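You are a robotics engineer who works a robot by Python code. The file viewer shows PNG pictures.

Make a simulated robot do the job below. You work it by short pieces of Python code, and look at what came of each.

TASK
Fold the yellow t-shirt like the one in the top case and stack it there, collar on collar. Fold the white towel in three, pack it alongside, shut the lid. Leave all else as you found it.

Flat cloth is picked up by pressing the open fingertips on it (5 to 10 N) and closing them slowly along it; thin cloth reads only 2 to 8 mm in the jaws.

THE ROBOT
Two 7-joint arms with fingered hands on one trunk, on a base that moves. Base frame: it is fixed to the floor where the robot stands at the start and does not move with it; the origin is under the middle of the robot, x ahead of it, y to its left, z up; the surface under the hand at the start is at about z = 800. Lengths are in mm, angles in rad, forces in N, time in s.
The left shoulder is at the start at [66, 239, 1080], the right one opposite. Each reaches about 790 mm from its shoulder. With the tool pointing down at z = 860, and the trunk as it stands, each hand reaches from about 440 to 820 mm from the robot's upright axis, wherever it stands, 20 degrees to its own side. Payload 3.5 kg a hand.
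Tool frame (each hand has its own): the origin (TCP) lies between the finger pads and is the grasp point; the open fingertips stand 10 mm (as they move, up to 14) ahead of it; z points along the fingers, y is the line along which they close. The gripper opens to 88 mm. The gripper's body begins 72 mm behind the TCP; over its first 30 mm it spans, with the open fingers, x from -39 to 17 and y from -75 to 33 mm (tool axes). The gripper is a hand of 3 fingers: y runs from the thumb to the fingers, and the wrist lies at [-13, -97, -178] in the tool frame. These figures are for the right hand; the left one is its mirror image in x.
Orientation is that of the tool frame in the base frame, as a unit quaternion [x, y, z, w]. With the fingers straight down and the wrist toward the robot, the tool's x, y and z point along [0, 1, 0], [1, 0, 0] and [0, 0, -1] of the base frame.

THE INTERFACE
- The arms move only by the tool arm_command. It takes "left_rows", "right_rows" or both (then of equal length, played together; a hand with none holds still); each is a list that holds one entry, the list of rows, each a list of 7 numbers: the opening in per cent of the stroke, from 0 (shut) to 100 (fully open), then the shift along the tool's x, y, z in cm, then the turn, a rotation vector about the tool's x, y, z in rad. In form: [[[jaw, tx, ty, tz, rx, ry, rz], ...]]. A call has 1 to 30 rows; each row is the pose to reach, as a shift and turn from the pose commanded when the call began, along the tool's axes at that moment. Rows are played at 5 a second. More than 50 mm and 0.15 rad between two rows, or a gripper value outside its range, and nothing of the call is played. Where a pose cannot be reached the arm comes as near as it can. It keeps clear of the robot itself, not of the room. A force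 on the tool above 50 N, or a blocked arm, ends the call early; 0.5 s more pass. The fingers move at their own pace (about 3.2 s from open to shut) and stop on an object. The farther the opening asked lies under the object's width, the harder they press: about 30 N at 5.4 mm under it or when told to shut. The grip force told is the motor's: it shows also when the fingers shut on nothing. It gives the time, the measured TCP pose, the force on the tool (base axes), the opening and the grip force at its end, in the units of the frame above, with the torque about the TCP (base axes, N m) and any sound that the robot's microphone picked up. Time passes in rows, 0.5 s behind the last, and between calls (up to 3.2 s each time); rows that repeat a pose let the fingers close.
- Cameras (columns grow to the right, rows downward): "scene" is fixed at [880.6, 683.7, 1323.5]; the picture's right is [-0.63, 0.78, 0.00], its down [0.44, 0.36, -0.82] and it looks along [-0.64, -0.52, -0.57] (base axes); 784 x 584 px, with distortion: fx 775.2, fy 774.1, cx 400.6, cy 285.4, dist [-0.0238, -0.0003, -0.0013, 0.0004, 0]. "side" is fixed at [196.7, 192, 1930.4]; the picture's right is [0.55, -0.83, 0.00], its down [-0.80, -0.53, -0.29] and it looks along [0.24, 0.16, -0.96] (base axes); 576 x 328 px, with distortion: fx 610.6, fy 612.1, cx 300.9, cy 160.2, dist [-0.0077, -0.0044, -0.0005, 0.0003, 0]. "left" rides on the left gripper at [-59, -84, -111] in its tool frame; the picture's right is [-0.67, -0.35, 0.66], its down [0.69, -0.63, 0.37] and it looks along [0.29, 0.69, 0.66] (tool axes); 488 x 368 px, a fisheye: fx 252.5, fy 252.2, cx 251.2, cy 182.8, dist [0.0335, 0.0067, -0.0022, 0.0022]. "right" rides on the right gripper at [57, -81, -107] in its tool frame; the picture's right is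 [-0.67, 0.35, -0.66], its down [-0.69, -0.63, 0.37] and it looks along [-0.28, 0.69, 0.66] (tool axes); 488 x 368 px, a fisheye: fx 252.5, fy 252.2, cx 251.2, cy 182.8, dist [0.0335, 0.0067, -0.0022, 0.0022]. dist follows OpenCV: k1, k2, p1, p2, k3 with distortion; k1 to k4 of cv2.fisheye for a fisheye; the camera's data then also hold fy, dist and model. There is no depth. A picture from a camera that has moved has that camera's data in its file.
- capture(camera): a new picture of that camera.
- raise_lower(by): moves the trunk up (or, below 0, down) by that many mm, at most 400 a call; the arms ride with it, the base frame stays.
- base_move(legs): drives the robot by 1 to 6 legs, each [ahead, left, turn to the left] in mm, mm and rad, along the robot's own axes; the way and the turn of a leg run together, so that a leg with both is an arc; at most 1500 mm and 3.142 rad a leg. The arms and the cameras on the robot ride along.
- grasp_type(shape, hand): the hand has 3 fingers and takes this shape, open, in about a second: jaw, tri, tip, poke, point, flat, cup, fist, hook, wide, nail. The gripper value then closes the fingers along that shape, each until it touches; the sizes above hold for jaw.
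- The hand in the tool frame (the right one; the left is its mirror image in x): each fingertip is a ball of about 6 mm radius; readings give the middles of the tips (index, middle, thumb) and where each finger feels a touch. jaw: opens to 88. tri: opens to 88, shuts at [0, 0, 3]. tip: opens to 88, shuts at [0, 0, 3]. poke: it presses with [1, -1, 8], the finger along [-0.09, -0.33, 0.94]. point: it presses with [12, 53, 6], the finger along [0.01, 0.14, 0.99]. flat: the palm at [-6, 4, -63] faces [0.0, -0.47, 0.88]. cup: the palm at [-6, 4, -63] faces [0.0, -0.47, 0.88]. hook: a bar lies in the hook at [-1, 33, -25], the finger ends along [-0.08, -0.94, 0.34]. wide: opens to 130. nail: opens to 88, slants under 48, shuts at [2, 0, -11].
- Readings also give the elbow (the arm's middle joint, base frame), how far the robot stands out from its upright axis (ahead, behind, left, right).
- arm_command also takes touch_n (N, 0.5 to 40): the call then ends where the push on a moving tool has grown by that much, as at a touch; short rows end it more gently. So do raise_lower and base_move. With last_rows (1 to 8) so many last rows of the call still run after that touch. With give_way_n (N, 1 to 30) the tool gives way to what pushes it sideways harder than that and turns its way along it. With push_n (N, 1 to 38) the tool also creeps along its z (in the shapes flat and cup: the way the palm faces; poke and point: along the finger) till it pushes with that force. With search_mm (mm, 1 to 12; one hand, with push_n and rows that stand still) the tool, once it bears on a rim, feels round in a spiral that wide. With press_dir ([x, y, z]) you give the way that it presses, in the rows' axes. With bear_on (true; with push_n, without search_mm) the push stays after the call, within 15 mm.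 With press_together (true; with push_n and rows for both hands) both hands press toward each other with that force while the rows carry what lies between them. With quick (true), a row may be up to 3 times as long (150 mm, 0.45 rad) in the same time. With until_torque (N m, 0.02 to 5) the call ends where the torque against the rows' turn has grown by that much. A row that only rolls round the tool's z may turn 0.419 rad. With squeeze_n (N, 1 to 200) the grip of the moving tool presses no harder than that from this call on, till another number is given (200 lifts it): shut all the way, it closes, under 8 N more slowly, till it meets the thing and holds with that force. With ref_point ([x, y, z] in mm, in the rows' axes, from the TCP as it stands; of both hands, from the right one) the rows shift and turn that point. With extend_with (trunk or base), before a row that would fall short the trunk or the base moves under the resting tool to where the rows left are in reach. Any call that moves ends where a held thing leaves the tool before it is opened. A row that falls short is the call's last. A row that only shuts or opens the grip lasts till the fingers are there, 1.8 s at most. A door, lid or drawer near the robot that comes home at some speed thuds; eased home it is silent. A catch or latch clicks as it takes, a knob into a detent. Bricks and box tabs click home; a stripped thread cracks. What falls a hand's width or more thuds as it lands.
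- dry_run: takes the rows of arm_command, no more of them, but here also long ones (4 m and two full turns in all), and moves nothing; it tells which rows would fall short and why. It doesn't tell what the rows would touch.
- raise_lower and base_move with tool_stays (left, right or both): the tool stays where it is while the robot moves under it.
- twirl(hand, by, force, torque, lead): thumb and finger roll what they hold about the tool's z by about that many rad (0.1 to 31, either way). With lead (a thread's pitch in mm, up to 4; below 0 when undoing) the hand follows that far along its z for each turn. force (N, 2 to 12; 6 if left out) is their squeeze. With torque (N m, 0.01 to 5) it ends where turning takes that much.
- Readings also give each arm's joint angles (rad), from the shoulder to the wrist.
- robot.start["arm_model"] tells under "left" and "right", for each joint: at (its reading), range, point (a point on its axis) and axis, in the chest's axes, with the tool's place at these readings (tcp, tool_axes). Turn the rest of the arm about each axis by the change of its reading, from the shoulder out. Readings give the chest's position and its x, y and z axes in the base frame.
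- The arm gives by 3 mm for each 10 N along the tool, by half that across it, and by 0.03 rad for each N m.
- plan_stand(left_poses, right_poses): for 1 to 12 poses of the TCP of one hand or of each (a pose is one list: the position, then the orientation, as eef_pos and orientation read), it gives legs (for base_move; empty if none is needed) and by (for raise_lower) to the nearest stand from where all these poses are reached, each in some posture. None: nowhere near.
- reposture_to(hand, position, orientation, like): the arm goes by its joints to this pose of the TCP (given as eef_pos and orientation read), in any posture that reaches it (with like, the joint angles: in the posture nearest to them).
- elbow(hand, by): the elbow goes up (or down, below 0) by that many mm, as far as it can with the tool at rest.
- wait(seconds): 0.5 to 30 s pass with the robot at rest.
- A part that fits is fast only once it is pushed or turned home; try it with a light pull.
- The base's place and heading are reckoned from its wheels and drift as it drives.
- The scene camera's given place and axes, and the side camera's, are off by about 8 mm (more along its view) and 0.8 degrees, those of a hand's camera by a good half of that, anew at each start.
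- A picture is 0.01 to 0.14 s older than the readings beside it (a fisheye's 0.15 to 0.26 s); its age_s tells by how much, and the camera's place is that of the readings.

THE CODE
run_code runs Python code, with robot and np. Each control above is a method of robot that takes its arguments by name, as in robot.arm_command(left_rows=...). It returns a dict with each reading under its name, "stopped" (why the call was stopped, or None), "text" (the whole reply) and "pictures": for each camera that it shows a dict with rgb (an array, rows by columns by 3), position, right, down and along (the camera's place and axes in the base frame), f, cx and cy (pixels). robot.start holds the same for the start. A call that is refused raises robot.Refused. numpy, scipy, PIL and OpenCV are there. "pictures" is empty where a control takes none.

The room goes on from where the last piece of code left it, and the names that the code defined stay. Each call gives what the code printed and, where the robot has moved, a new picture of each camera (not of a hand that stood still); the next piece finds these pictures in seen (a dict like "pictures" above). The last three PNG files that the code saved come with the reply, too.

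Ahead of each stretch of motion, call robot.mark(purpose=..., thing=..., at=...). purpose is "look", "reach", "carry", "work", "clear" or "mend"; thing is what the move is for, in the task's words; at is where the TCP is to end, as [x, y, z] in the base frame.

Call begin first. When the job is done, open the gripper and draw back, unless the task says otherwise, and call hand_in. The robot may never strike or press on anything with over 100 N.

Request:
begin()

```text
The code runs in /workdir/runs/start0.
t: 0.0
left_eef_pos: [344.5, 442.7, 978.8]
left_orientation: [0.708, 0.706, -0.001, 0.001]
left_wrist_force: [0.0, 0.0, 0.0]
left_torque: [0.0, 0.0, 0.0]
left_opening: 87.6
left_finger_force: 0.1
left_shape: jaw
left_fingertips: [[-4.7, 49.0, 1.6], [8.6, 49.9, 2.4], [-0.1, -50.2, 0.7]]
left_joint angles: [-0.567, 1.283, 1.147, 2.311, 1.965, -1.597, 0.857]
left_elbow: [-10.0, 531.0, 1052.0]
right_eef_pos: [400.7, 57.7, 1024.6]
right_orientation: [0.708, 0.706, -0.001, -0.001]
right_wrist_force: [0.0, 0.0, 0.0]
right_torque: [0.0, 0.0, 0.0]
right_opening: 87.6
right_finger_force: 0.1
right_shape: jaw
right_fingertips: [[5.0, 48.8, 2.3], [-9.0, 49.8, 3.5], [0.3, -49.8, 0.3]]
right_joint angles: [2.449, 0.623, -1.567, 2.044, -2.112, 1.66, -1.686]
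right_elbow: [331.0, -228.0, 1294.0]
trunk travel left (down, up): [-164.0, 291.0]
robot x, y, heading: [-0.9, 0.8, 0.004]
stands out: [460.0, 230.0, 590.0, 300.0]
chest position: [39.4, 2.0, 1082.6]
chest axes: [[0.9747, -0.0004, -0.2233], [0.0, 1.0, -0.0018], [0.2233, 0.0018, 0.9747]]
at 0 s; pictures: scene, right, left, side
```

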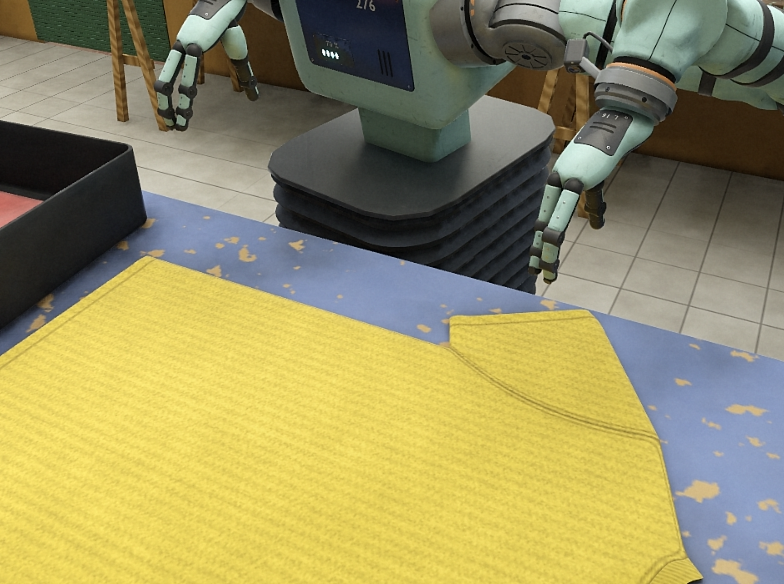

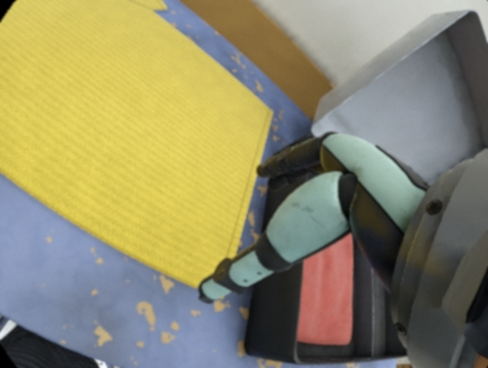

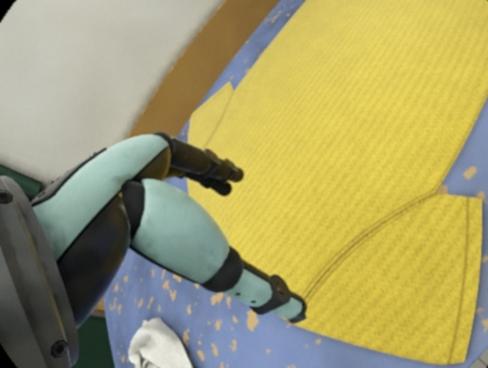

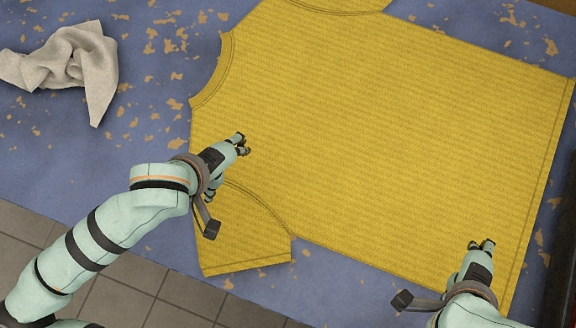

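```python
import numpy as np, cv2, json
from PIL import Image
print(robot.start.keys())
for k,v in robot.start['pictures'].items():
    print(k,{a:b for a,b in v.items() if a!='rgb'}, v['rgb'].shape)
print(robot.start['arm_model'])
import os
print(os.getcwd(), os.listdir('.'))
print([m for m in dir(robot) if not m.startswith('_')])
P=robot.start['pictures']
for k in ['right','left','side']:
    im=Image.fromarray(P[k]['rgb']); im=im.resize((im.width*5//2,im.height*5//2),Image.LANCZOS); im.save(f's_{k}.png')
```

```text
dict_keys(['stopped', 'text', 't', 'left_eef_pos', 'left_orientation', 'left_wrist_force', 'left_torque', 'left_opening', 'left_finger_force', 'left_shape', 'left_fingertips', 'left_joint angles', 'left_elbow', 'right_eef_pos', 'right_orientation', 'right_wrist_force', 'right_torque', 'right_opening', 'right_finger_force', 'right_shape', 'right_fingertips', 'right_joint angles', 'right_elbow', 'trunk travel left (down, up)', 'robot x, y, heading', 'stands out', 'chest position', 'chest axes', 'pictures', 'arm_model'])
scene {'position': array([ 880.6,  683.7, 1323.5]), 'right': array([-0.6307,  0.776 ,  0.    ]), 'down': array([ 0.4405,  0.358 , -0.8233]), 'along': array([-0.6389, -0.5192, -0.5676]), 'f': 775.2, 'cx': 400.6, 'cy': 285.4, 'fy': 774.1, 'dist': array([-0.0238, -0.0003, -0.0013,  0.0004,  0.    ]), 'model': 'radial', 'age_s': 0.102} (584, 784, 3)
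right {'position': array([ 320.5,  115.9, 1132.1]), 'right': array([ 0.3498, -0.6702,  0.6547]), 'down': array([-0.6306, -0.6853, -0.3645]), 'along': array([ 0.6928, -0.2853, -0.6622]), 'f': 252.5, 'cx': 251.2, 'cy': 182.8, 'fy': 252.2, 'dist': array([ 0.0335,  0.0067, -0.0022,  0.0022]), 'model': 'fisheye', 'age_s': 0.18} (368, 488, 3)
left {'position': array([ 259.1,  384. , 1088.8]), 'right': array([-0.3491, -0.6706, -0.6545]), 'down': array([-0.6294,  0.6853, -0.3664]), 'along': array([ 0.6943,  0.284 , -0.6613]), 'f': 252.5, 'cx': 251.2, 'cy': 182.8, 'fy': 252.2, 'dist': array([ 0.0335,  0.0067, -0.0022,  0.0022]), 'model': 'fisheye', 'age_s': 0.26} (368, 488, 3)
side {'position': array([ 196.7,  192. , 1930.4]), 'right': array([ 0.5523, -0.8337,  0.    ]), 'down': array([-0.7977, -0.5285, -0.2906]), 'along': array([ 0.2423,  0.1605, -0.9568]), 'f': 610.6, 'cx': 300.9, 'cy': 160.2, 'fy': 612.1, 'dist': array([-0.0077, -0.0044, -0.0005,  0.0003,  0.    ]), 'model': 'radial', 'age_s': 0.126} (328, 576, 3)
{'left': {'at': [-0.56688, 1.28299, 1.14686, 2.31116, 1.96542, -1.5968, 0.85678], 'range': [[-1.15192, 2.96706], [-0.40143, 2.56563], [-2.56563, 2.56563], [0.03491, 2.51327], [-2.86234, 2.86234], [-2.86234, 2.86234], [-3.00197, 3.00197]], 'point': [[37.1, 171.0, 1.1], [26.3, 237.5, 4.1], [-0.6, 321.8, -13.9], [-41.6, 529.0, -40.2], [36.0, 522.4, 16.0], [183.0, 451.5, 121.4], [225.2, 451.5, 86.1]], 'axis': [[0.0011, -0.9548, -0.2972], [0.8447, 0.16, -0.5107], [0.2977, -0.9335, 0.2], [0.587, 0.0138, -0.8094], [-0.7566, 0.3651, -0.5425], [-0.8041, -0.5661, -0.1815], [-0.7662, -0.0012, 0.6426]], 'slides': [False, False, False, False, False, False, False], 'tcp': [317.5, 439.1, -30.0], 'tool_axes': [[0.0006, 1.0, 0.0025], [0.9743, -0.0012, 0.2252], [0.2253, 0.0023, -0.9743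]]}, 'right': {'at': [2.44835, 0.62361, -1.56678, 2.04291, -2.11167, 1.65963, -1.68564], 'range': [[-1.15192, 2.96706], [-0.40143, 2.56563], [-2.56563, 2.56563], [0.03491, 2.51327], [-2.86234, 2.86234], [-2.86234, 2.86234], [-3.00197, 3.00197]], 'point': [[37.2, -175.0, 0.4], [49.9, -232.0, 34.0], [104.4, -240.1, 105.6], [237.5, -230.6, 271.3], [246.8, -136.6, 254.8], [228.0, 40.8, 177.5], [270.1, 40.9, 142.1]], 'axis': [[-0.0003, -0.9559, 0.2938], [0.7708, -0.1874, -0.6089], [0.6039, -0.0894, 0.792], [-0.7716, 0.1835, 0.6091], [-0.0968, 0.9125, -0.3975], [-0.1711, 0.1032, -0.9799], [0.7652, 0.002, -0.6438]], 'slides': [False, False, False, False, False, False, False], 'tcp': [362.2, 54.0, 25.9], 'tool_axes': [[0.0006, 1.0, 0.0039], [0.9747, -0.0015, 0.2236], [0.2236, 0.0037, -0.9747]]}}
/workdir/runs/start0 ['now.json', '.link', '.new', '.mark', '.shown', 'printed.txt', 'pics']
['Refused', 'start']
at 0 s; pictures: s_right.png, s_left.png, s_side.png
```

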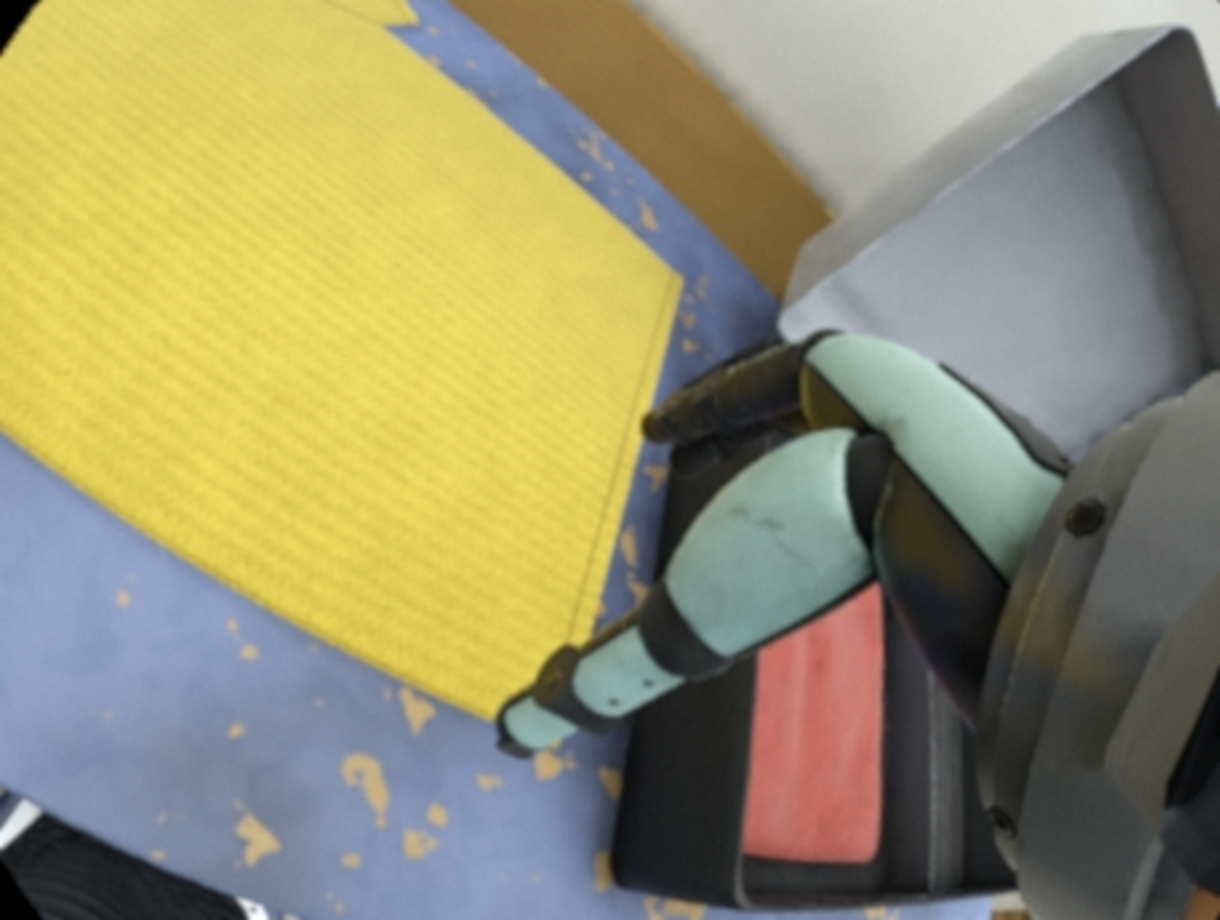

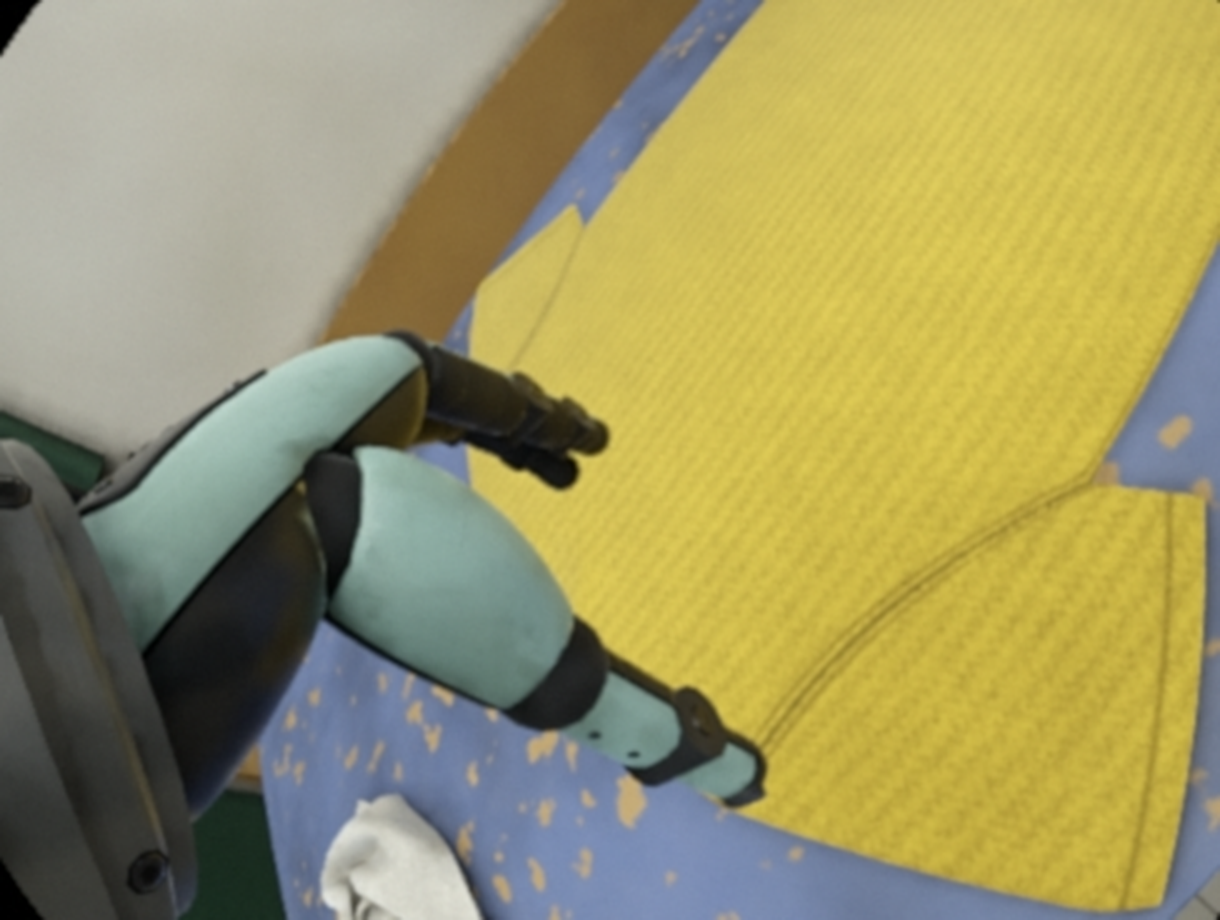

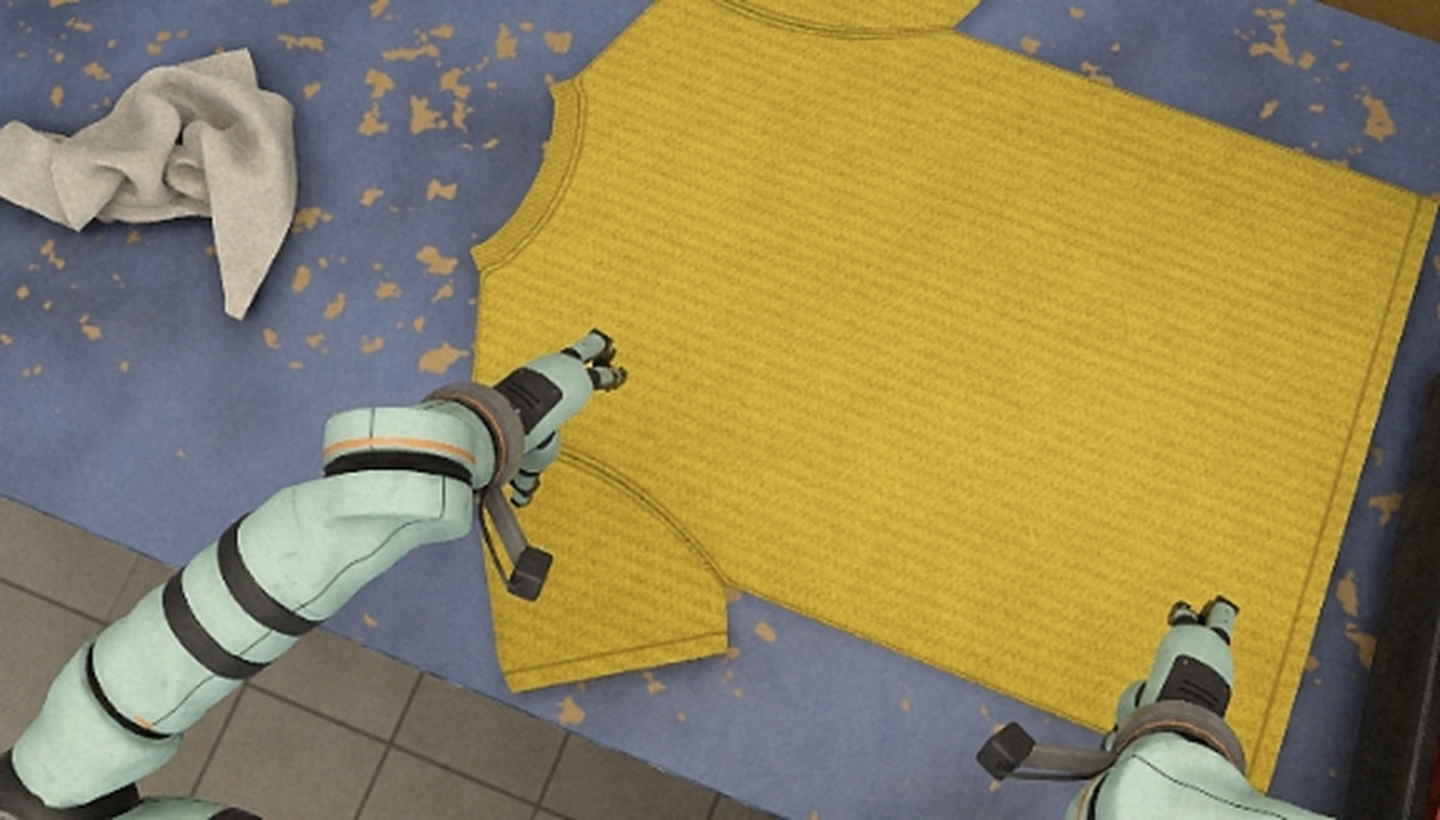

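```python
from scipy.spatial.transform import Rotation as Rot
def proj(c, Pw):
    Pw=np.asarray(Pw,float); d=Pw-c['position']
    X=d@c['right']; Y=d@c['down']; Z=d@c['along']
    k=c['dist']
    if c['model']=='fisheye':
        r=np.hypot(X,Y); th=np.arctan2(r,Z)
        thd=th*(1+k[0]*th**2+k[1]*th**4+k[2]*th**6+k[3]*th**8)
        s=thd/np.maximum(r,1e-9)
        u=c['f']*X*s+c['cx']; v=c['fy']*Y*s+c['cy']; ok=th<1.35
    else:
        Zs=np.where(Z>1,Z,1); x=X/Zs; y=Y/Zs; r2=x*x+y*y
        g=1+k[0]*r2+k[1]*r2**2+k[4]*r2**3
        xd=x*g+2*k[2]*x*y+k[3]*(r2+2*x*x); yd=y*g+k[2]*(r2+2*y*y)+2*k[3]*x*y
        u=c['f']*xd+c['cx']; v=c['fy']*yd+c['cy']; ok=(Z>1)&(r2<1.5)
    return u,v,ok
def ray(c,u,v):
    K=np.array([[c['f'],0,c['cx']],[0,c['fy'],c['cy']],[0,0,1]])
    p=np.array([[[u,v]]],float)
    if c['model']=='fisheye':
        xd=(u-c['cx'])/c['f']; yd=(v-c['cy'])/c['fy']; thd=np.hypot(xd,yd); k=c['dist']; th=thd
        for _ in range(20):
            f=th*(1+k[0]*th**2+k[1]*th**4+k[2]*th**6+k[3]*th**8)-thd
            th-=f/(1+3*k[0]*th**2+5*k[1]*th**4+7*k[2]*th**6+9*k[3]*th**8)
        s=np.sin(th)/max(thd,1e-9); d=np.array([xd*s,yd*s,np.cos(th)])
    else:
        q=cv2.undistortPoints(p,K,np.array(c['dist'],float))[0,0]; d=np.array([q[0],q[1],1])
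    w=d[0]*c['right']+d[1]*c['down']+d[2]*c['along']
    return w/np.linalg.norm(w)
def onz(c,u,v,z=800):
    w=ray(c,u,v); t=(z-c['position'][2])/w[2]; return c['position']+t*w
def tri(obs):
    A=np.zeros((3,3)); b=np.zeros(3)
    for c,u,v in obs:
        w=ray(c,u,v); M=np.eye(3)-np.outer(w,w); A+=M; b+=M@c['position']
    p=np.linalg.solve(A,b)
    res=[np.linalg.norm(np.cross(p-c['position'],ray(c,u,v))) for c,u,v in obs]
    return p,np.round(res,1)
def ortho(c,xr,yr,z=800,s=1.0,grid=100,name=None):
    # picture: up = +x, left = +y
    xs=np.arange(xr[1],xr[0],-1/s); ys=np.arange(yr[1],yr[0],-1/s)
    X,Y=np.meshgrid(xs,ys,indexing='ij'); Pw=np.stack([X,Y,np.full_like(X,z)],-1)
    u,v,ok=proj(c,Pw)
    u=np.where(ok,u,-10); v=np.where(ok,v,-10)
    im=cv2.remap(np.ascontiguousarray(c['rgb']),u.astype(np.float32),v.astype(np.float32),cv2.INTER_CUBIC)
    if grid:
        ov=im.copy()
        for gx in range(int(np.ceil(xr[0]/grid))*grid,int(xr[1])+1,grid):
            r=int(round((xr[1]-gx)*s)); cv2.line(ov,(0,r),(im.shape[1],r),(255,255,255),1)
        for gy in range(int(np.ceil(yr[0]/grid))*grid,int(yr[1])+1,grid):
            cc=int(round((yr[1]-gy)*s)); cv2.line(ov,(cc,0),(cc,im.shape[0]),(255,255,255),1)
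        im=cv2.addWeighted(ov,0.35,im,0.65,0)
        for gx in range(int(np.ceil(xr[0]/grid))*grid,int(xr[1])+1,grid):
            r=int(round((xr[1]-gx)*s)); cv2.putText(im,str(gx),(2,r-2),0,0.42,(255,0,0),1)
        for gy in range(int(np.ceil(yr[0]/grid))*grid,int(yr[1])+1,grid):
            cc=int(round((yr[1]-gy)*s)); cv2.putText(im,str(gy),(cc+2,12),0,0.42,(255,0,0),1)
    if name: Image.fromarray(im).save(name)
    return im
P0=robot.start['pictures']
ortho(P0['side'],(50,1100),(-300,1200),name='o_side.png')
ortho(P0['right'],(50,1100),(-700,800),name='o_right.png')
ortho(P0['scene'],(50,1100),(-500,1000),name='o_scene.png')
```

```text
at 0 s; pictures: o_side.png, o_right.png, o_scene.png
```

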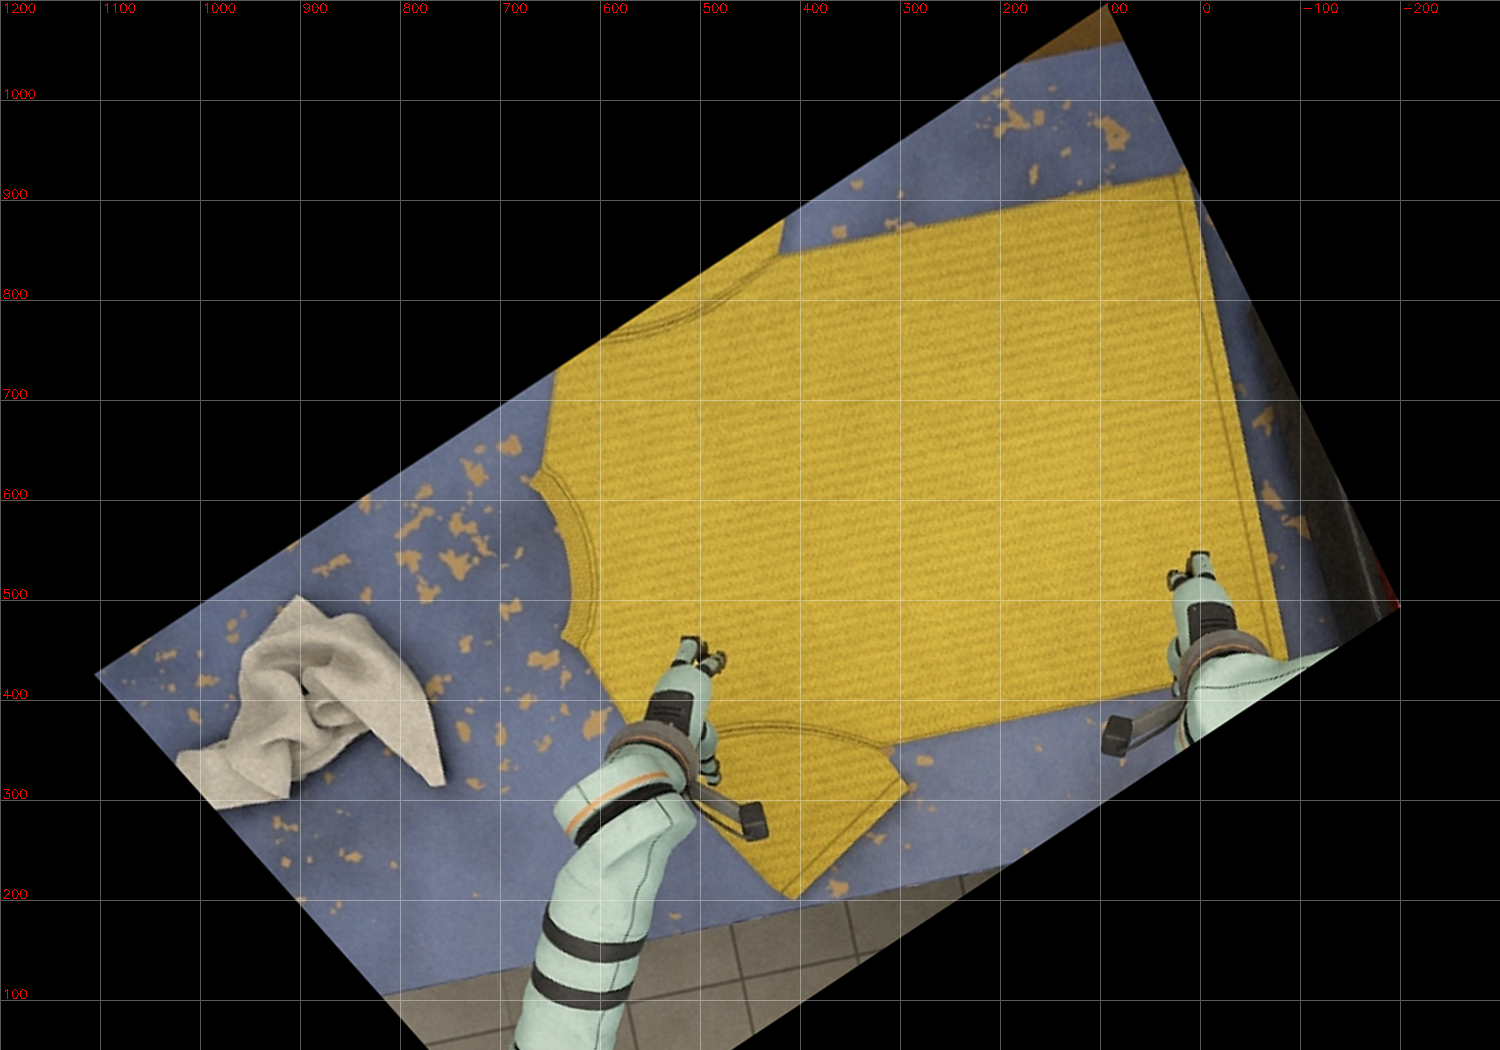

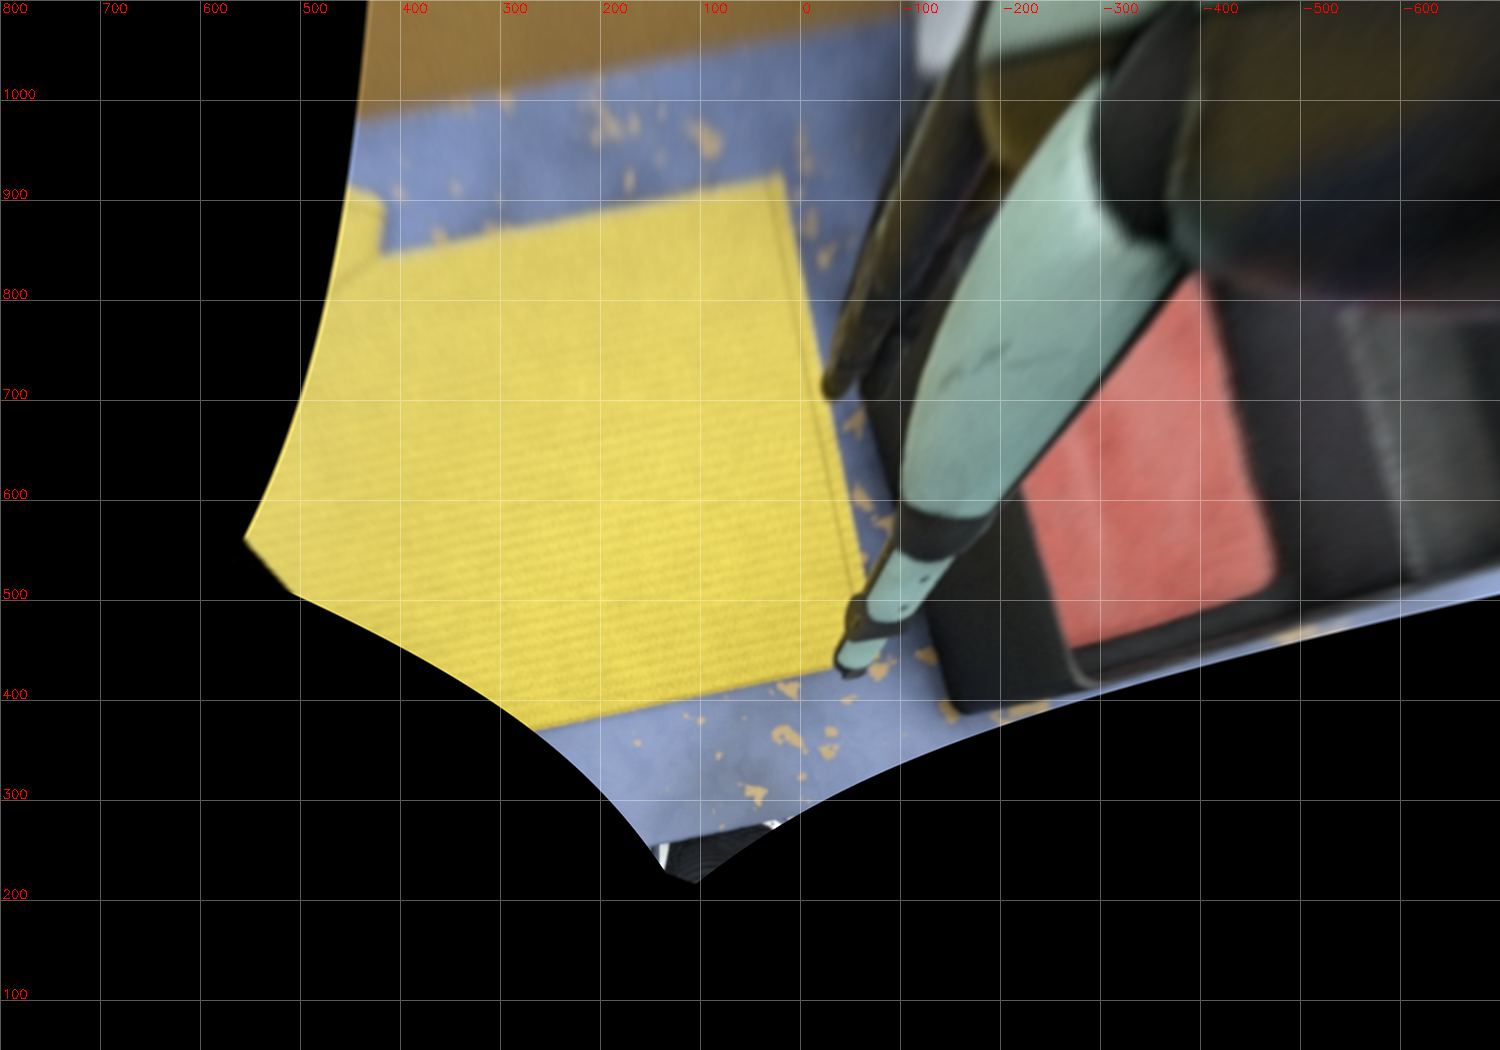

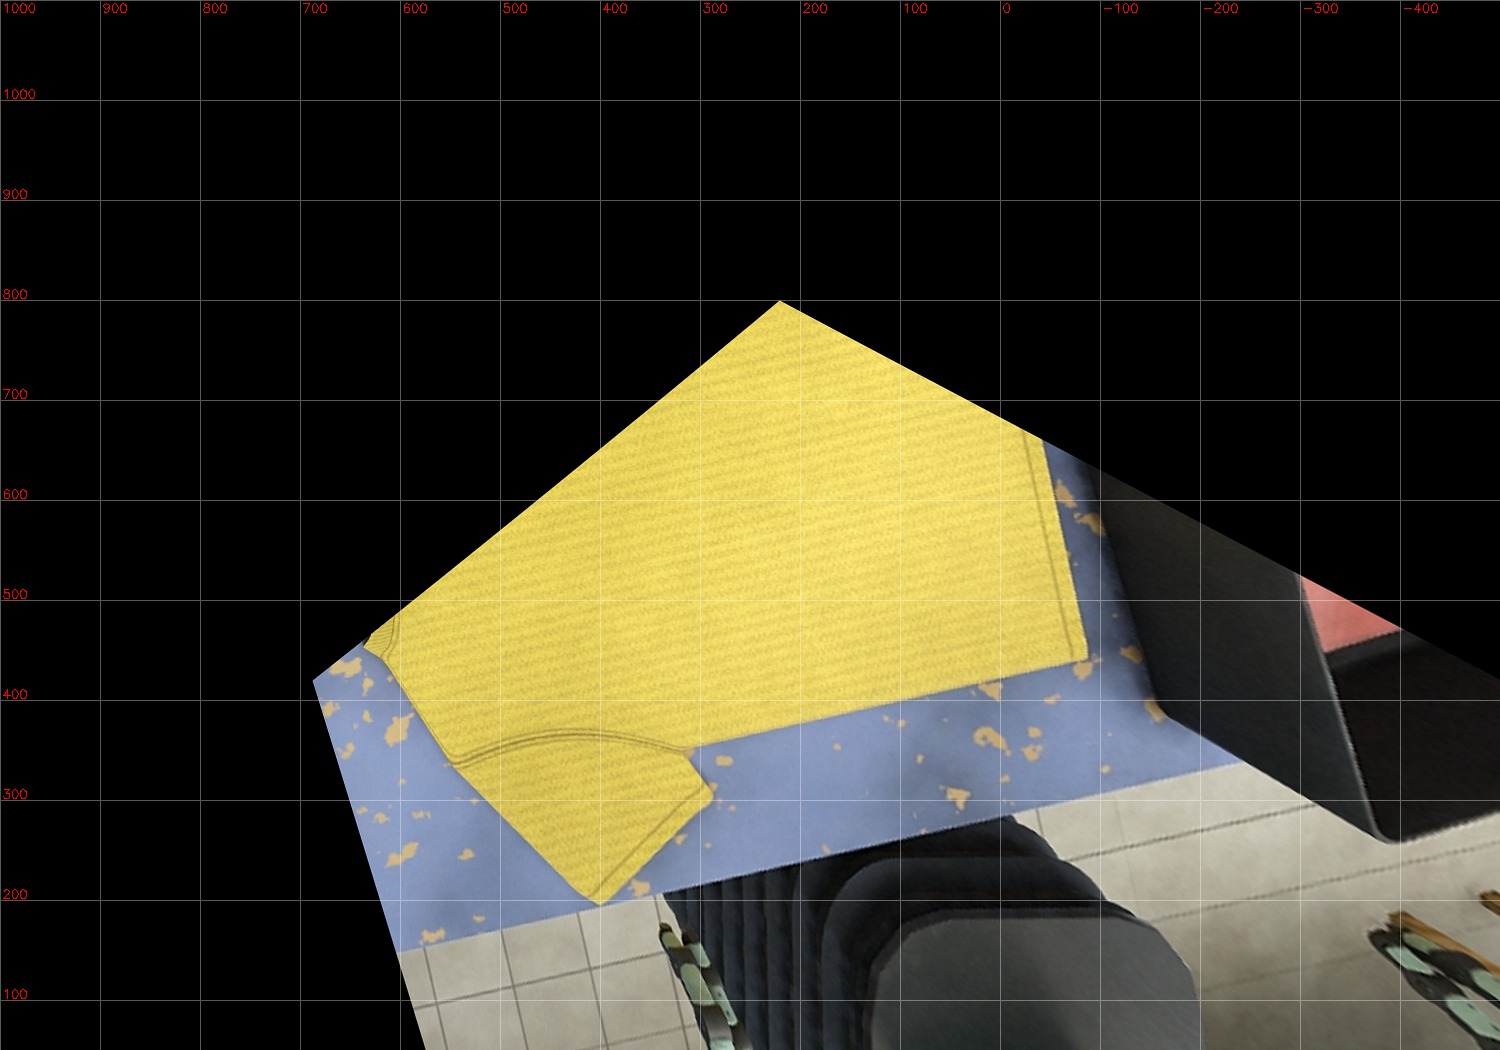

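```python
R0=Rot.from_matrix(np.array([[0,1,0],[1,0,0],[0,0,-1]]).T)
def ori(yaw=0,pitch=0,roll=0):
    # yaw: heading of thumb->fingers; pitch>0: fingers point forward (along heading); roll>0: fingers point to the left
    return Rot.from_euler('z',yaw,degrees=True)*Rot.from_euler('y',-pitch,degrees=True)*Rot.from_euler('x',roll,degrees=True)*R0
S={'last':robot.start}
CMD={h:(np.array(robot.start[h+'_eef_pos'],float),Rot.from_quat(robot.start[h+'_orientation'])) for h in ('left','right')}
JAW={'left':100.,'right':100.}
def meas(h,r=None):
    r=r or S['last']; return np.array(r[h+'_eef_pos'],float),Rot.from_quat(r[h+'_orientation'])
def row(h,p,R,j):
    p0,Rr=CMD[h]
    return [float(j)]+list(map(float,Rr.inv().apply(np.asarray(p,float)-p0)/10))+list(map(float,(Rr.inv()*R).as_rotvec()))
def pose7(p,R): return list(map(float,p))+list(map(float,R.as_quat()))
for x,pit in [(800,0),(850,0),(900,0),(900,20),(950,20),(950,35),(1000,35),(1040,45)]:
    try:
        r=robot.plan_stand(left_poses=[pose7([x,239,808],ori(0,pit))])
        print(x,pit,{k:v for k,v in r.items() if k in('legs','by','text')})
    except Exception as e: print(x,pit,e)
r=robot.dry_run(right_rows=[[row('right',[500,-440,1100],ori(0,0),100)]]); print(r['text'])
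r=robot.dry_run(left_rows=[[row('left',[900,300,808],ori(0,20),100)]]); print(r['text'])
```

```text
800 0 {'text': 'legs: [[75.0, -75.0, 0.0], [0.0, 0.0, -0.262]]\nby: -100.0', 'legs': [[75.0, -75.0, 0.0], [0.0, 0.0, -0.262]], 'by': -100.0}
850 0 {'text': 'legs: [[75.0, 75.0, 0.0], [0.0, 0.0, -1.047]]\nby: 0.0', 'legs': [[75.0, 75.0, 0.0], [0.0, 0.0, -1.047]], 'by': 0.0}
900 0 {'text': 'legs: [[75.0, 150.0, 0.0], [0.0, 0.0, -1.047]]\nby: 0.0', 'legs': [[75.0, 150.0, 0.0], [0.0, 0.0, -1.047]], 'by': 0.0}
900 20 {'text': 'legs: [[75.0, 75.0, 0.0], [0.0, 0.0, -1.047]]\nby: 0.0', 'legs': [[75.0, 75.0, 0.0], [0.0, 0.0, -1.047]], 'by': 0.0}
950 20 {'text': 'legs: [[75.0, 150.0, 0.0], [0.0, 0.0, -1.047]]\nby: 0.0', 'legs': [[75.0, 150.0, 0.0], [0.0, 0.0, -1.047]], 'by': 0.0}
950 35 {'text': 'legs: [[75.0, 150.0, 0.0], [0.0, 0.0, -1.047]]\nby: 0.0', 'legs': [[75.0, 150.0, 0.0], [0.0, 0.0, -1.047]], 'by': 0.0}
1000 35 {'text': 'legs: [[75.0, 150.0, 0.0], [0.0, 0.0, -1.047]]\nby: 0.0', 'legs': [[75.0, 150.0, 0.0], [0.0, 0.0, -1.047]], 'by': 0.0}
1040 45 {'text': 'legs: None\nby: None', 'legs': None, 'by': None}
right hand would fall short: row 1 (row 1: joint 7 at its end (1 is at the shoulder); short by 57.0 mm and 0.0 rad; another posture of the arm reaches the last pose; with extend_with the robot looks for a place from which the rows are in reach)
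right fingertips at the last pose, as now bent (base frame): [[548.0, -436.0, 1099.0], [549.0, -450.0, 1098.0], [449.0, -441.0, 1100.0]]
left hand would fall short: row 1 (row 1: the arm is stretched; short by 91.0 mm and 0.052 rad; the last pose is in reach with the trunk moved by -150.0 mm; with extend_with the robot looks for a place from which the rows are in reach)
left fingertips at the last pose, as now bent (base frame): [[946.0, 295.0, 825.0], [947.0, 309.0, 824.0], [853.0, 300.0, 792.0]]
at 0 s; pictures: scene, side
```

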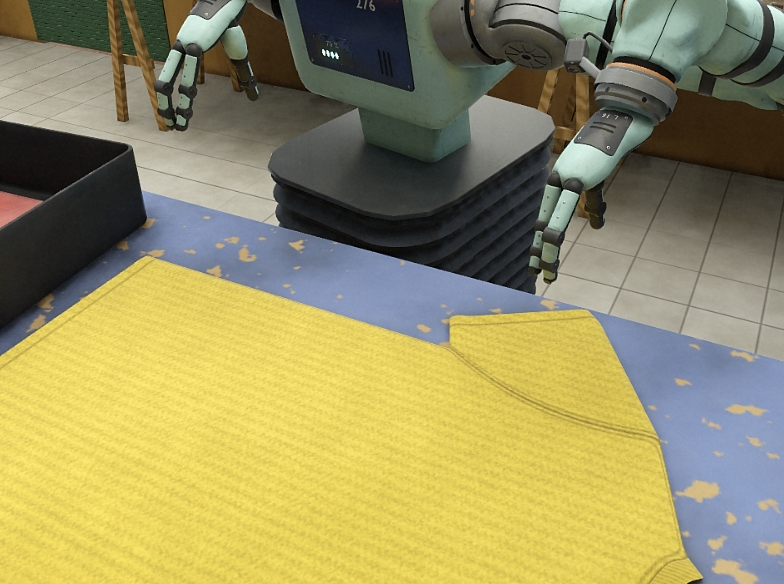

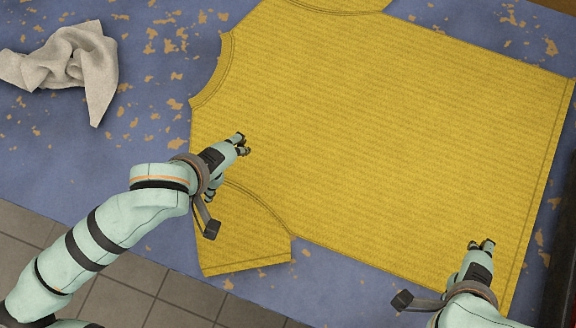

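```python
AM=robot.start['arm_model']
def fk_chest(h,q):
    m=AM[h]; R=np.eye(3); t=np.zeros(3); pts=[]; axs=[]
    for i in range(7):
        a=np.array(m['axis'][i],float); a/=np.linalg.norm(a); p=np.array(m['point'][i],float)
        pts.append(R@p+t); axs.append(R@a)
        Ri=Rot.from_rotvec(a*(q[i]-m['at'][i])).as_matrix()
        t=t+R@(p-Ri@p); R=R@Ri
    return R@np.array(m['tcp'])+t, R@np.array(m['tool_axes']).T, np.array(pts), np.array(axs)
def chest(r=None):
    r=r or S['last']; return np.array(r['chest position'],float), np.array(r['chest axes'],float).T
def fk(h,q,ch=None):
    cp,cR=ch or chest(); p,R,pts,axs=fk_chest(h,q)
    return cp+cR@p, cR@R, pts@cR.T+cp, axs@cR.T
for h in AM:
    p,R,pts,_=fk(h,robot.start[h+'_joint angles']); print(h,p.round(0),pts.round(0).tolist())
for p,o in [([480,-400,1100],ori(-20,0)),([480,-350,1100],ori(-30,0)),([480,-300,1100],ori(-40,0)),([500,-300,1100],ori(-45,-10)),([450,-250,1100],ori(-50,0))]:
    r=robot.dry_run(right_rows=[[row('right',p,o,100)]]); print(p,r['text'])
def camat(h,p,R):
    c=dict(P0[h]); p0,Rr=meas(h,robot.start)
    D=R*Rr.inv()
    c['position']=np.asarray(p)+D.apply(P0[h]['position']-p0)
    for k in('right','down','along'): c[k]=D.apply(P0[h][k])
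    return c
case_pts=np.array([[385,-160,905],[770,-75,905],[490,-630,905],[875,-545,905],[420,-200,820],[750,-120,820],[500,-600,820],[830,-520,820]])
for p,o in [([480,-400,1100],ori(-20,0)),([480,-350,1100],ori(-30,0)),([480,-300,1100],ori(-40,0)),([500,-300,1100],ori(-45,-10)),([450,-250,1100],ori(-50,0))]:
    c=camat('right',p,o); u,v,ok=proj(c,case_pts); print(p,c['position'].round(0),np.c_[u,v].round(0).tolist())
```

```text
left [342. 441. 982.] [[76.0, 173.0, 1075.0], [66.0, 239.0, 1080.0], [36.0, 324.0, 1069.0], [-10.0, 531.0, 1052.0], [78.0, 524.0, 1089.0], [245.0, 454.0, 1159.0], [278.0, 454.0, 1115.0]]
right [ 398.   56. 1027.] [[76.0, -173.0, 1075.0], [96.0, -230.0, 1105.0], [165.0, -238.0, 1163.0], [331.0, -228.0, 1295.0], [337.0, -134.0, 1276.0], [301.0, 43.0, 1204.0], [334.0, 43.0, 1161.0]]
[480, -400, 1100] every row is in reach
right fingertips at the last pose, as now bent (base frame): [[527.0, -413.0, 1099.0], [523.0, -427.0, 1098.0], [432.0, -384.0, 1100.0]]
[480, -350, 1100] every row is in reach
right fingertips at the last pose, as now bent (base frame): [[524.0, -371.0, 1099.0], [518.0, -384.0, 1098.0], [436.0, -326.0, 1100.0]]
[480, -300, 1100] every row is in reach
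right fingertips at the last pose, as now bent (base frame): [[520.0, -329.0, 1099.0], [512.0, -340.0, 1098.0], [441.0, -269.0, 1100.0]]
[500, -300, 1100] every row is in reach
right fingertips at the last pose, as now bent (base frame): [[537.0, -331.0, 1091.0], [527.0, -342.0, 1090.0], [464.0, -266.0, 1109.0]]
[450, -250, 1100] every row is in reach
right fingertips at the last pose, as now bent (base frame): [[485.0, -285.0, 1099.0], [475.0, -295.0, 1098.0], [417.0, -213.0, 1100.0]]
[480, -400, 1100] [ 424. -318. 1207.] [[-89.0, 262.0], [41.0, 13.0], [276.0, 297.0], [259.0, 112.0], [-22.0, 258.0], [48.0, 66.0], [232.0, 291.0], [225.0, 138.0]]
[480, -350, 1100] [ 439. -259. 1207.] [[-41.0, 323.0], [22.0, 29.0], [294.0, 275.0], [253.0, 99.0], [14.0, 296.0], [36.0, 82.0], [252.0, 274.0], [222.0, 128.0]]
[480, -300, 1100] [ 455. -204. 1207.] [[24.0, 359.0], [9.0, 45.0], [306.0, 247.0], [245.0, 84.0], [58.0, 317.0], [30.0, 98.0], [266.0, 252.0], [218.0, 115.0]]
[500, -300, 1100] [ 498. -216. 1220.] [[57.0, 355.0], [4.0, 48.0], [324.0, 227.0], [261.0, 55.0], [85.0, 307.0], [36.0, 94.0], [284.0, 229.0], [234.0, 88.0]]
[450, -250, 1100] [ 443. -151. 1207.] [[81.0, 342.0], [6.0, 47.0], [306.0, 204.0], [232.0, 59.0], [96.0, 299.0], [31.0, 96.0], [270.0, 213.0], [209.0, 91.0]]
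at 0 s; pictures: scene, side
```

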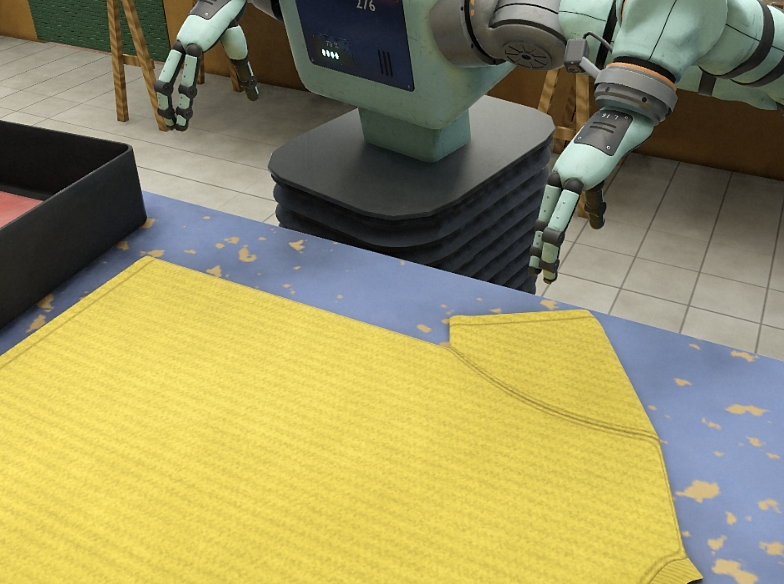

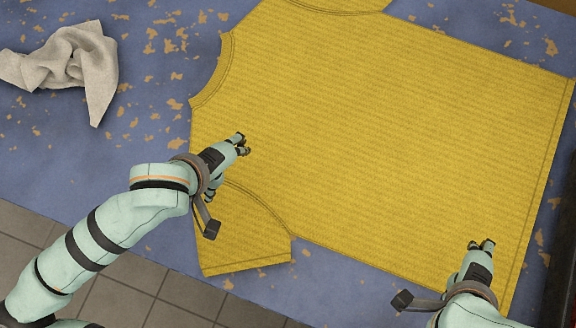

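```python
from scipy.spatial.transform import Slerp
def seg(a,b,n,ease=False):
    (p0,Ra,j0),(p1,Rb,j1)=a,b; out=[]
    rv=(Ra.inv()*Rb).as_rotvec()
    for i in range(1,n+1):
        t=i/n
        if ease: t=0.5*t+0.5*(0.5-0.5*np.cos(np.pi*t))
        out.append((np.asarray(p0,float)*(1-t)+np.asarray(p1,float)*t,Ra*Rot.from_rotvec(rv*t),j0*(1-t)+j1*t))
    return out
def cur(h): return (CMD[h][0],CMD[h][1],JAW[h])
def nsteps(a,b,mm=45,rad=0.135):
    return max(1,int(np.ceil(max(np.linalg.norm(np.asarray(a[0],float)-np.asarray(b[0],float))/mm,(a[1].inv()*b[1]).magnitude()/rad))))
def brief(r):
    s=f"t={r.get('t')} stopped={r.get('stopped')}"
    for h in('left','right'):
        if h+'_eef_pos' in r:
            s+=f"\n {h}: p={r[h+'_eef_pos']} F={r[h+'_wrist_force']} open={r[h+'_opening']} grip={r[h+'_finger_force']} q={np.round(r[h+'_joint angles'],2).tolist()} elb={r[h+'_elbow']}"
    for k in r:
        if k not in('text','pictures','t','stopped','arm_model') and not any(k==h+'_'+x for h in('left','right') for x in('eef_pos','orientation','wrist_force','torque','opening','finger_force','shape','fingertips','joint angles','elbow')): s+=f"\n {k}: {r[k]}"
    return s
def upd(r,sync=()):
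    S['last']={**S['last'],**r}
    for h in('left','right'):
        p,R=meas(h)
        if h in sync or np.linalg.norm(p-CMD[h][0])>6 or (R.inv()*CMD[h][1]).magnitude()>0.04: CMD[h]=(p,R)
    return r
def play(left=None,right=None,dry=False,quiet=False,**kw):
    T={h:t for h,t in(('left',left),('right',right)) if t}
    n=max(len(t) for t in T.values())
    for h in T: T[h]=list(T[h])+[T[h][-1]]*(n-len(T[h]))
    if dry:
        idx=np.unique(np.linspace(0,n-1,min(n,30)).round().astype(int))
        r=robot.dry_run(**{h+'_rows':[[row(h,*T[h][i]) for i in idx]] for h in T}); print(r['text']); return r
    for i in range(0,n,30):
        r=robot.arm_command(**{h+'_rows':[[row(h,*w) for w in T[h][i:i+30]]] for h in T},**kw)
        for h in T:
            w=T[h][min(i+29,n-1)]; JAW[h]=w[2]; CMD[h]=(np.asarray(w[0],float),w[1])
        upd(r,sync=tuple(T) if (r['stopped'] or 'push_n' in kw) else ())
        if r['stopped']: break
    if not quiet: print(brief(r))
    return r
def show(c,name,k=2.5,box=None):
    im=Image.fromarray(c['rgb'])
    if box: im=im.crop(box)
    im.resize((int(im.width*k),int(im.height*k)),Image.LANCZOS).save(name)
tgt=([510,-320,1090],ori(-45,-10),100)
T=seg(cur('right'),tgt,12,True)
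play(right=T,dry=True)
robot.mark(purpose='look',thing='folded shirt in the top case',at=tgt[0])
r=play(right=T); print(r['text'])
```

```text
every row is in reach
right fingertips at the last pose, as now bent (base frame): [[547.0, -351.0, 1081.0], [538.0, -362.0, 1080.0], [474.0, -286.0, 1099.0]]
t=3.5 stopped=None
 left: p=[344.6, 442.3, 979.2] F=[0.8, 0.8, -1.0] open=87.6 grip=0.1 q=[-0.57, 1.28, 1.15, 2.31, 1.97, -1.6, 0.85] elb=[-10.0, 531.0, 1052.0]
 right: p=[509.1, -320.6, 1090.9] F=[-0.3, -0.3, -0.4] open=87.6 grip=0.1 q=[2.48, 1.49, -1.92, 1.84, -2.12, 1.92, -2.26] elb=[223.0, -458.0, 1258.0]
 right joints allow a turn about the tool's z of: [1.745, -0.873]
 trunk travel left (down, up): [-164.0, 291.0]
 robot x, y, heading: [-0.9, 0.8, 0.004]
 stands out: [560.0, 230.0, 590.0, 530.0]
 chest position: [39.4, 0.6, 1082.6]
 chest axes: [[0.9747, -0.0001, -0.2233], [0.0, 1.0, -0.0005], [0.2233, 0.0005, 0.9747]]
t: 3.5
left_eef_pos: [344.6, 442.3, 979.2]
left_orientation: [0.708, 0.706, -0.001, 0.0]
left_wrist_force: [0.8, 0.8, -1.0]
left_torque: [0.06, 0.06, 0.08]
left_opening: 87.6
left_finger_force: 0.1
left_shape: jaw
left_fingertips: [[-4.7, 49.0, 1.6], [8.6, 49.9, 2.4], [-0.1, -50.2, 0.7]]
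left_joint angles: [-0.567, 1.283, 1.147, 2.307, 1.967, -1.597, 0.853]
left_elbow: [-10.0, 531.0, 1052.0]
right_eef_pos: [509.1, -320.6, 1090.9]
right_orientation: [0.92, 0.381, -0.033, -0.081]
right_wrist_force: [-0.3, -0.3, -0.4]
right_torque: [0.04, 0.04, -0.03]
right_opening: 87.6
right_finger_force: 0.1
right_shape: jaw
right_fingertips: [[5.0, 48.8, 2.3], [-9.0, 49.8, 3.5], [0.3, -49.8, 0.3]]
right_joint angles: [2.485, 1.492, -1.916, 1.838, -2.119, 1.925, -2.255]
right_elbow: [223.0, -458.0, 1258.0]
right joints allow a turn about the tool's z of: [1.745, -0.873]
trunk travel left (down, up): [-164.0, 291.0]
robot x, y, heading: [-0.9, 0.8, 0.004]
stands out: [560.0, 230.0, 590.0, 530.0]
chest position: [39.4, 0.6, 1082.6]
chest axes: [[0.9747, -0.0001, -0.2233], [0.0, 1.0, -0.0005], [0.2233, 0.0005, 0.9747]]
at 4 s; pictures: scene, right, side
```

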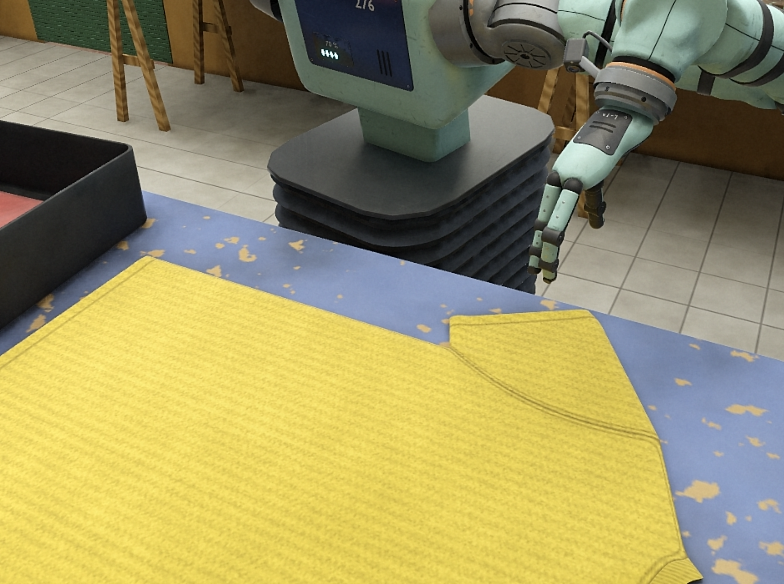

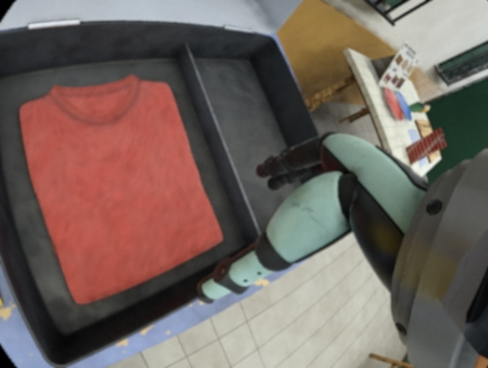

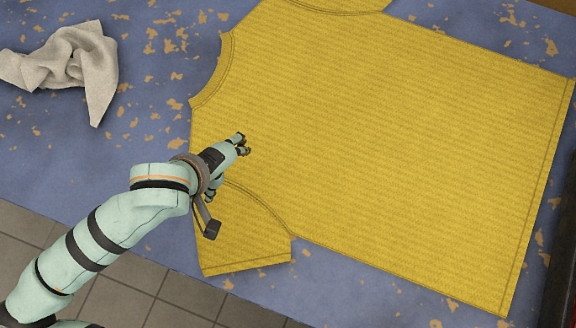

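```python
P1=dict(seen)
c1=P1['right']
ims=[robot.capture(camera='right')['pictures']['right']['rgb'].astype(float) for _ in range(4)]
c1=dict(c1); c1['rgb']=np.mean(ims+[c1['rgb']],0).astype(np.uint8)
g=dict(c1); g['rgb']=(255*(c1['rgb']/255.)**0.65).astype(np.uint8)
show(g,'a.png',4,(0,0,340,368))
ortho(g,(300,950),(-750,0),z=825,s=1.8,grid=50,name='b.png')
show(P0['right'],'c.png',5,(230,0,488,368))
print({a:b for a,b in c1.items() if a!='rgb'})
```

```text
{'position': array([ 506.6, -236.5, 1210.6]), 'right': array([-0.1513, -0.7974,  0.5842]), 'down': array([-0.9675, -0.0015, -0.2527]), 'along': array([ 0.2024, -0.6035, -0.7713]), 'f': 252.5, 'cx': 251.2, 'cy': 182.8, 'fy': 252.2, 'dist': array([ 0.0335,  0.0067, -0.0022,  0.0022]), 'model': 'fisheye', 'age_s': 0.191}
at 4 s; pictures: a.png, b.png, c.png
```

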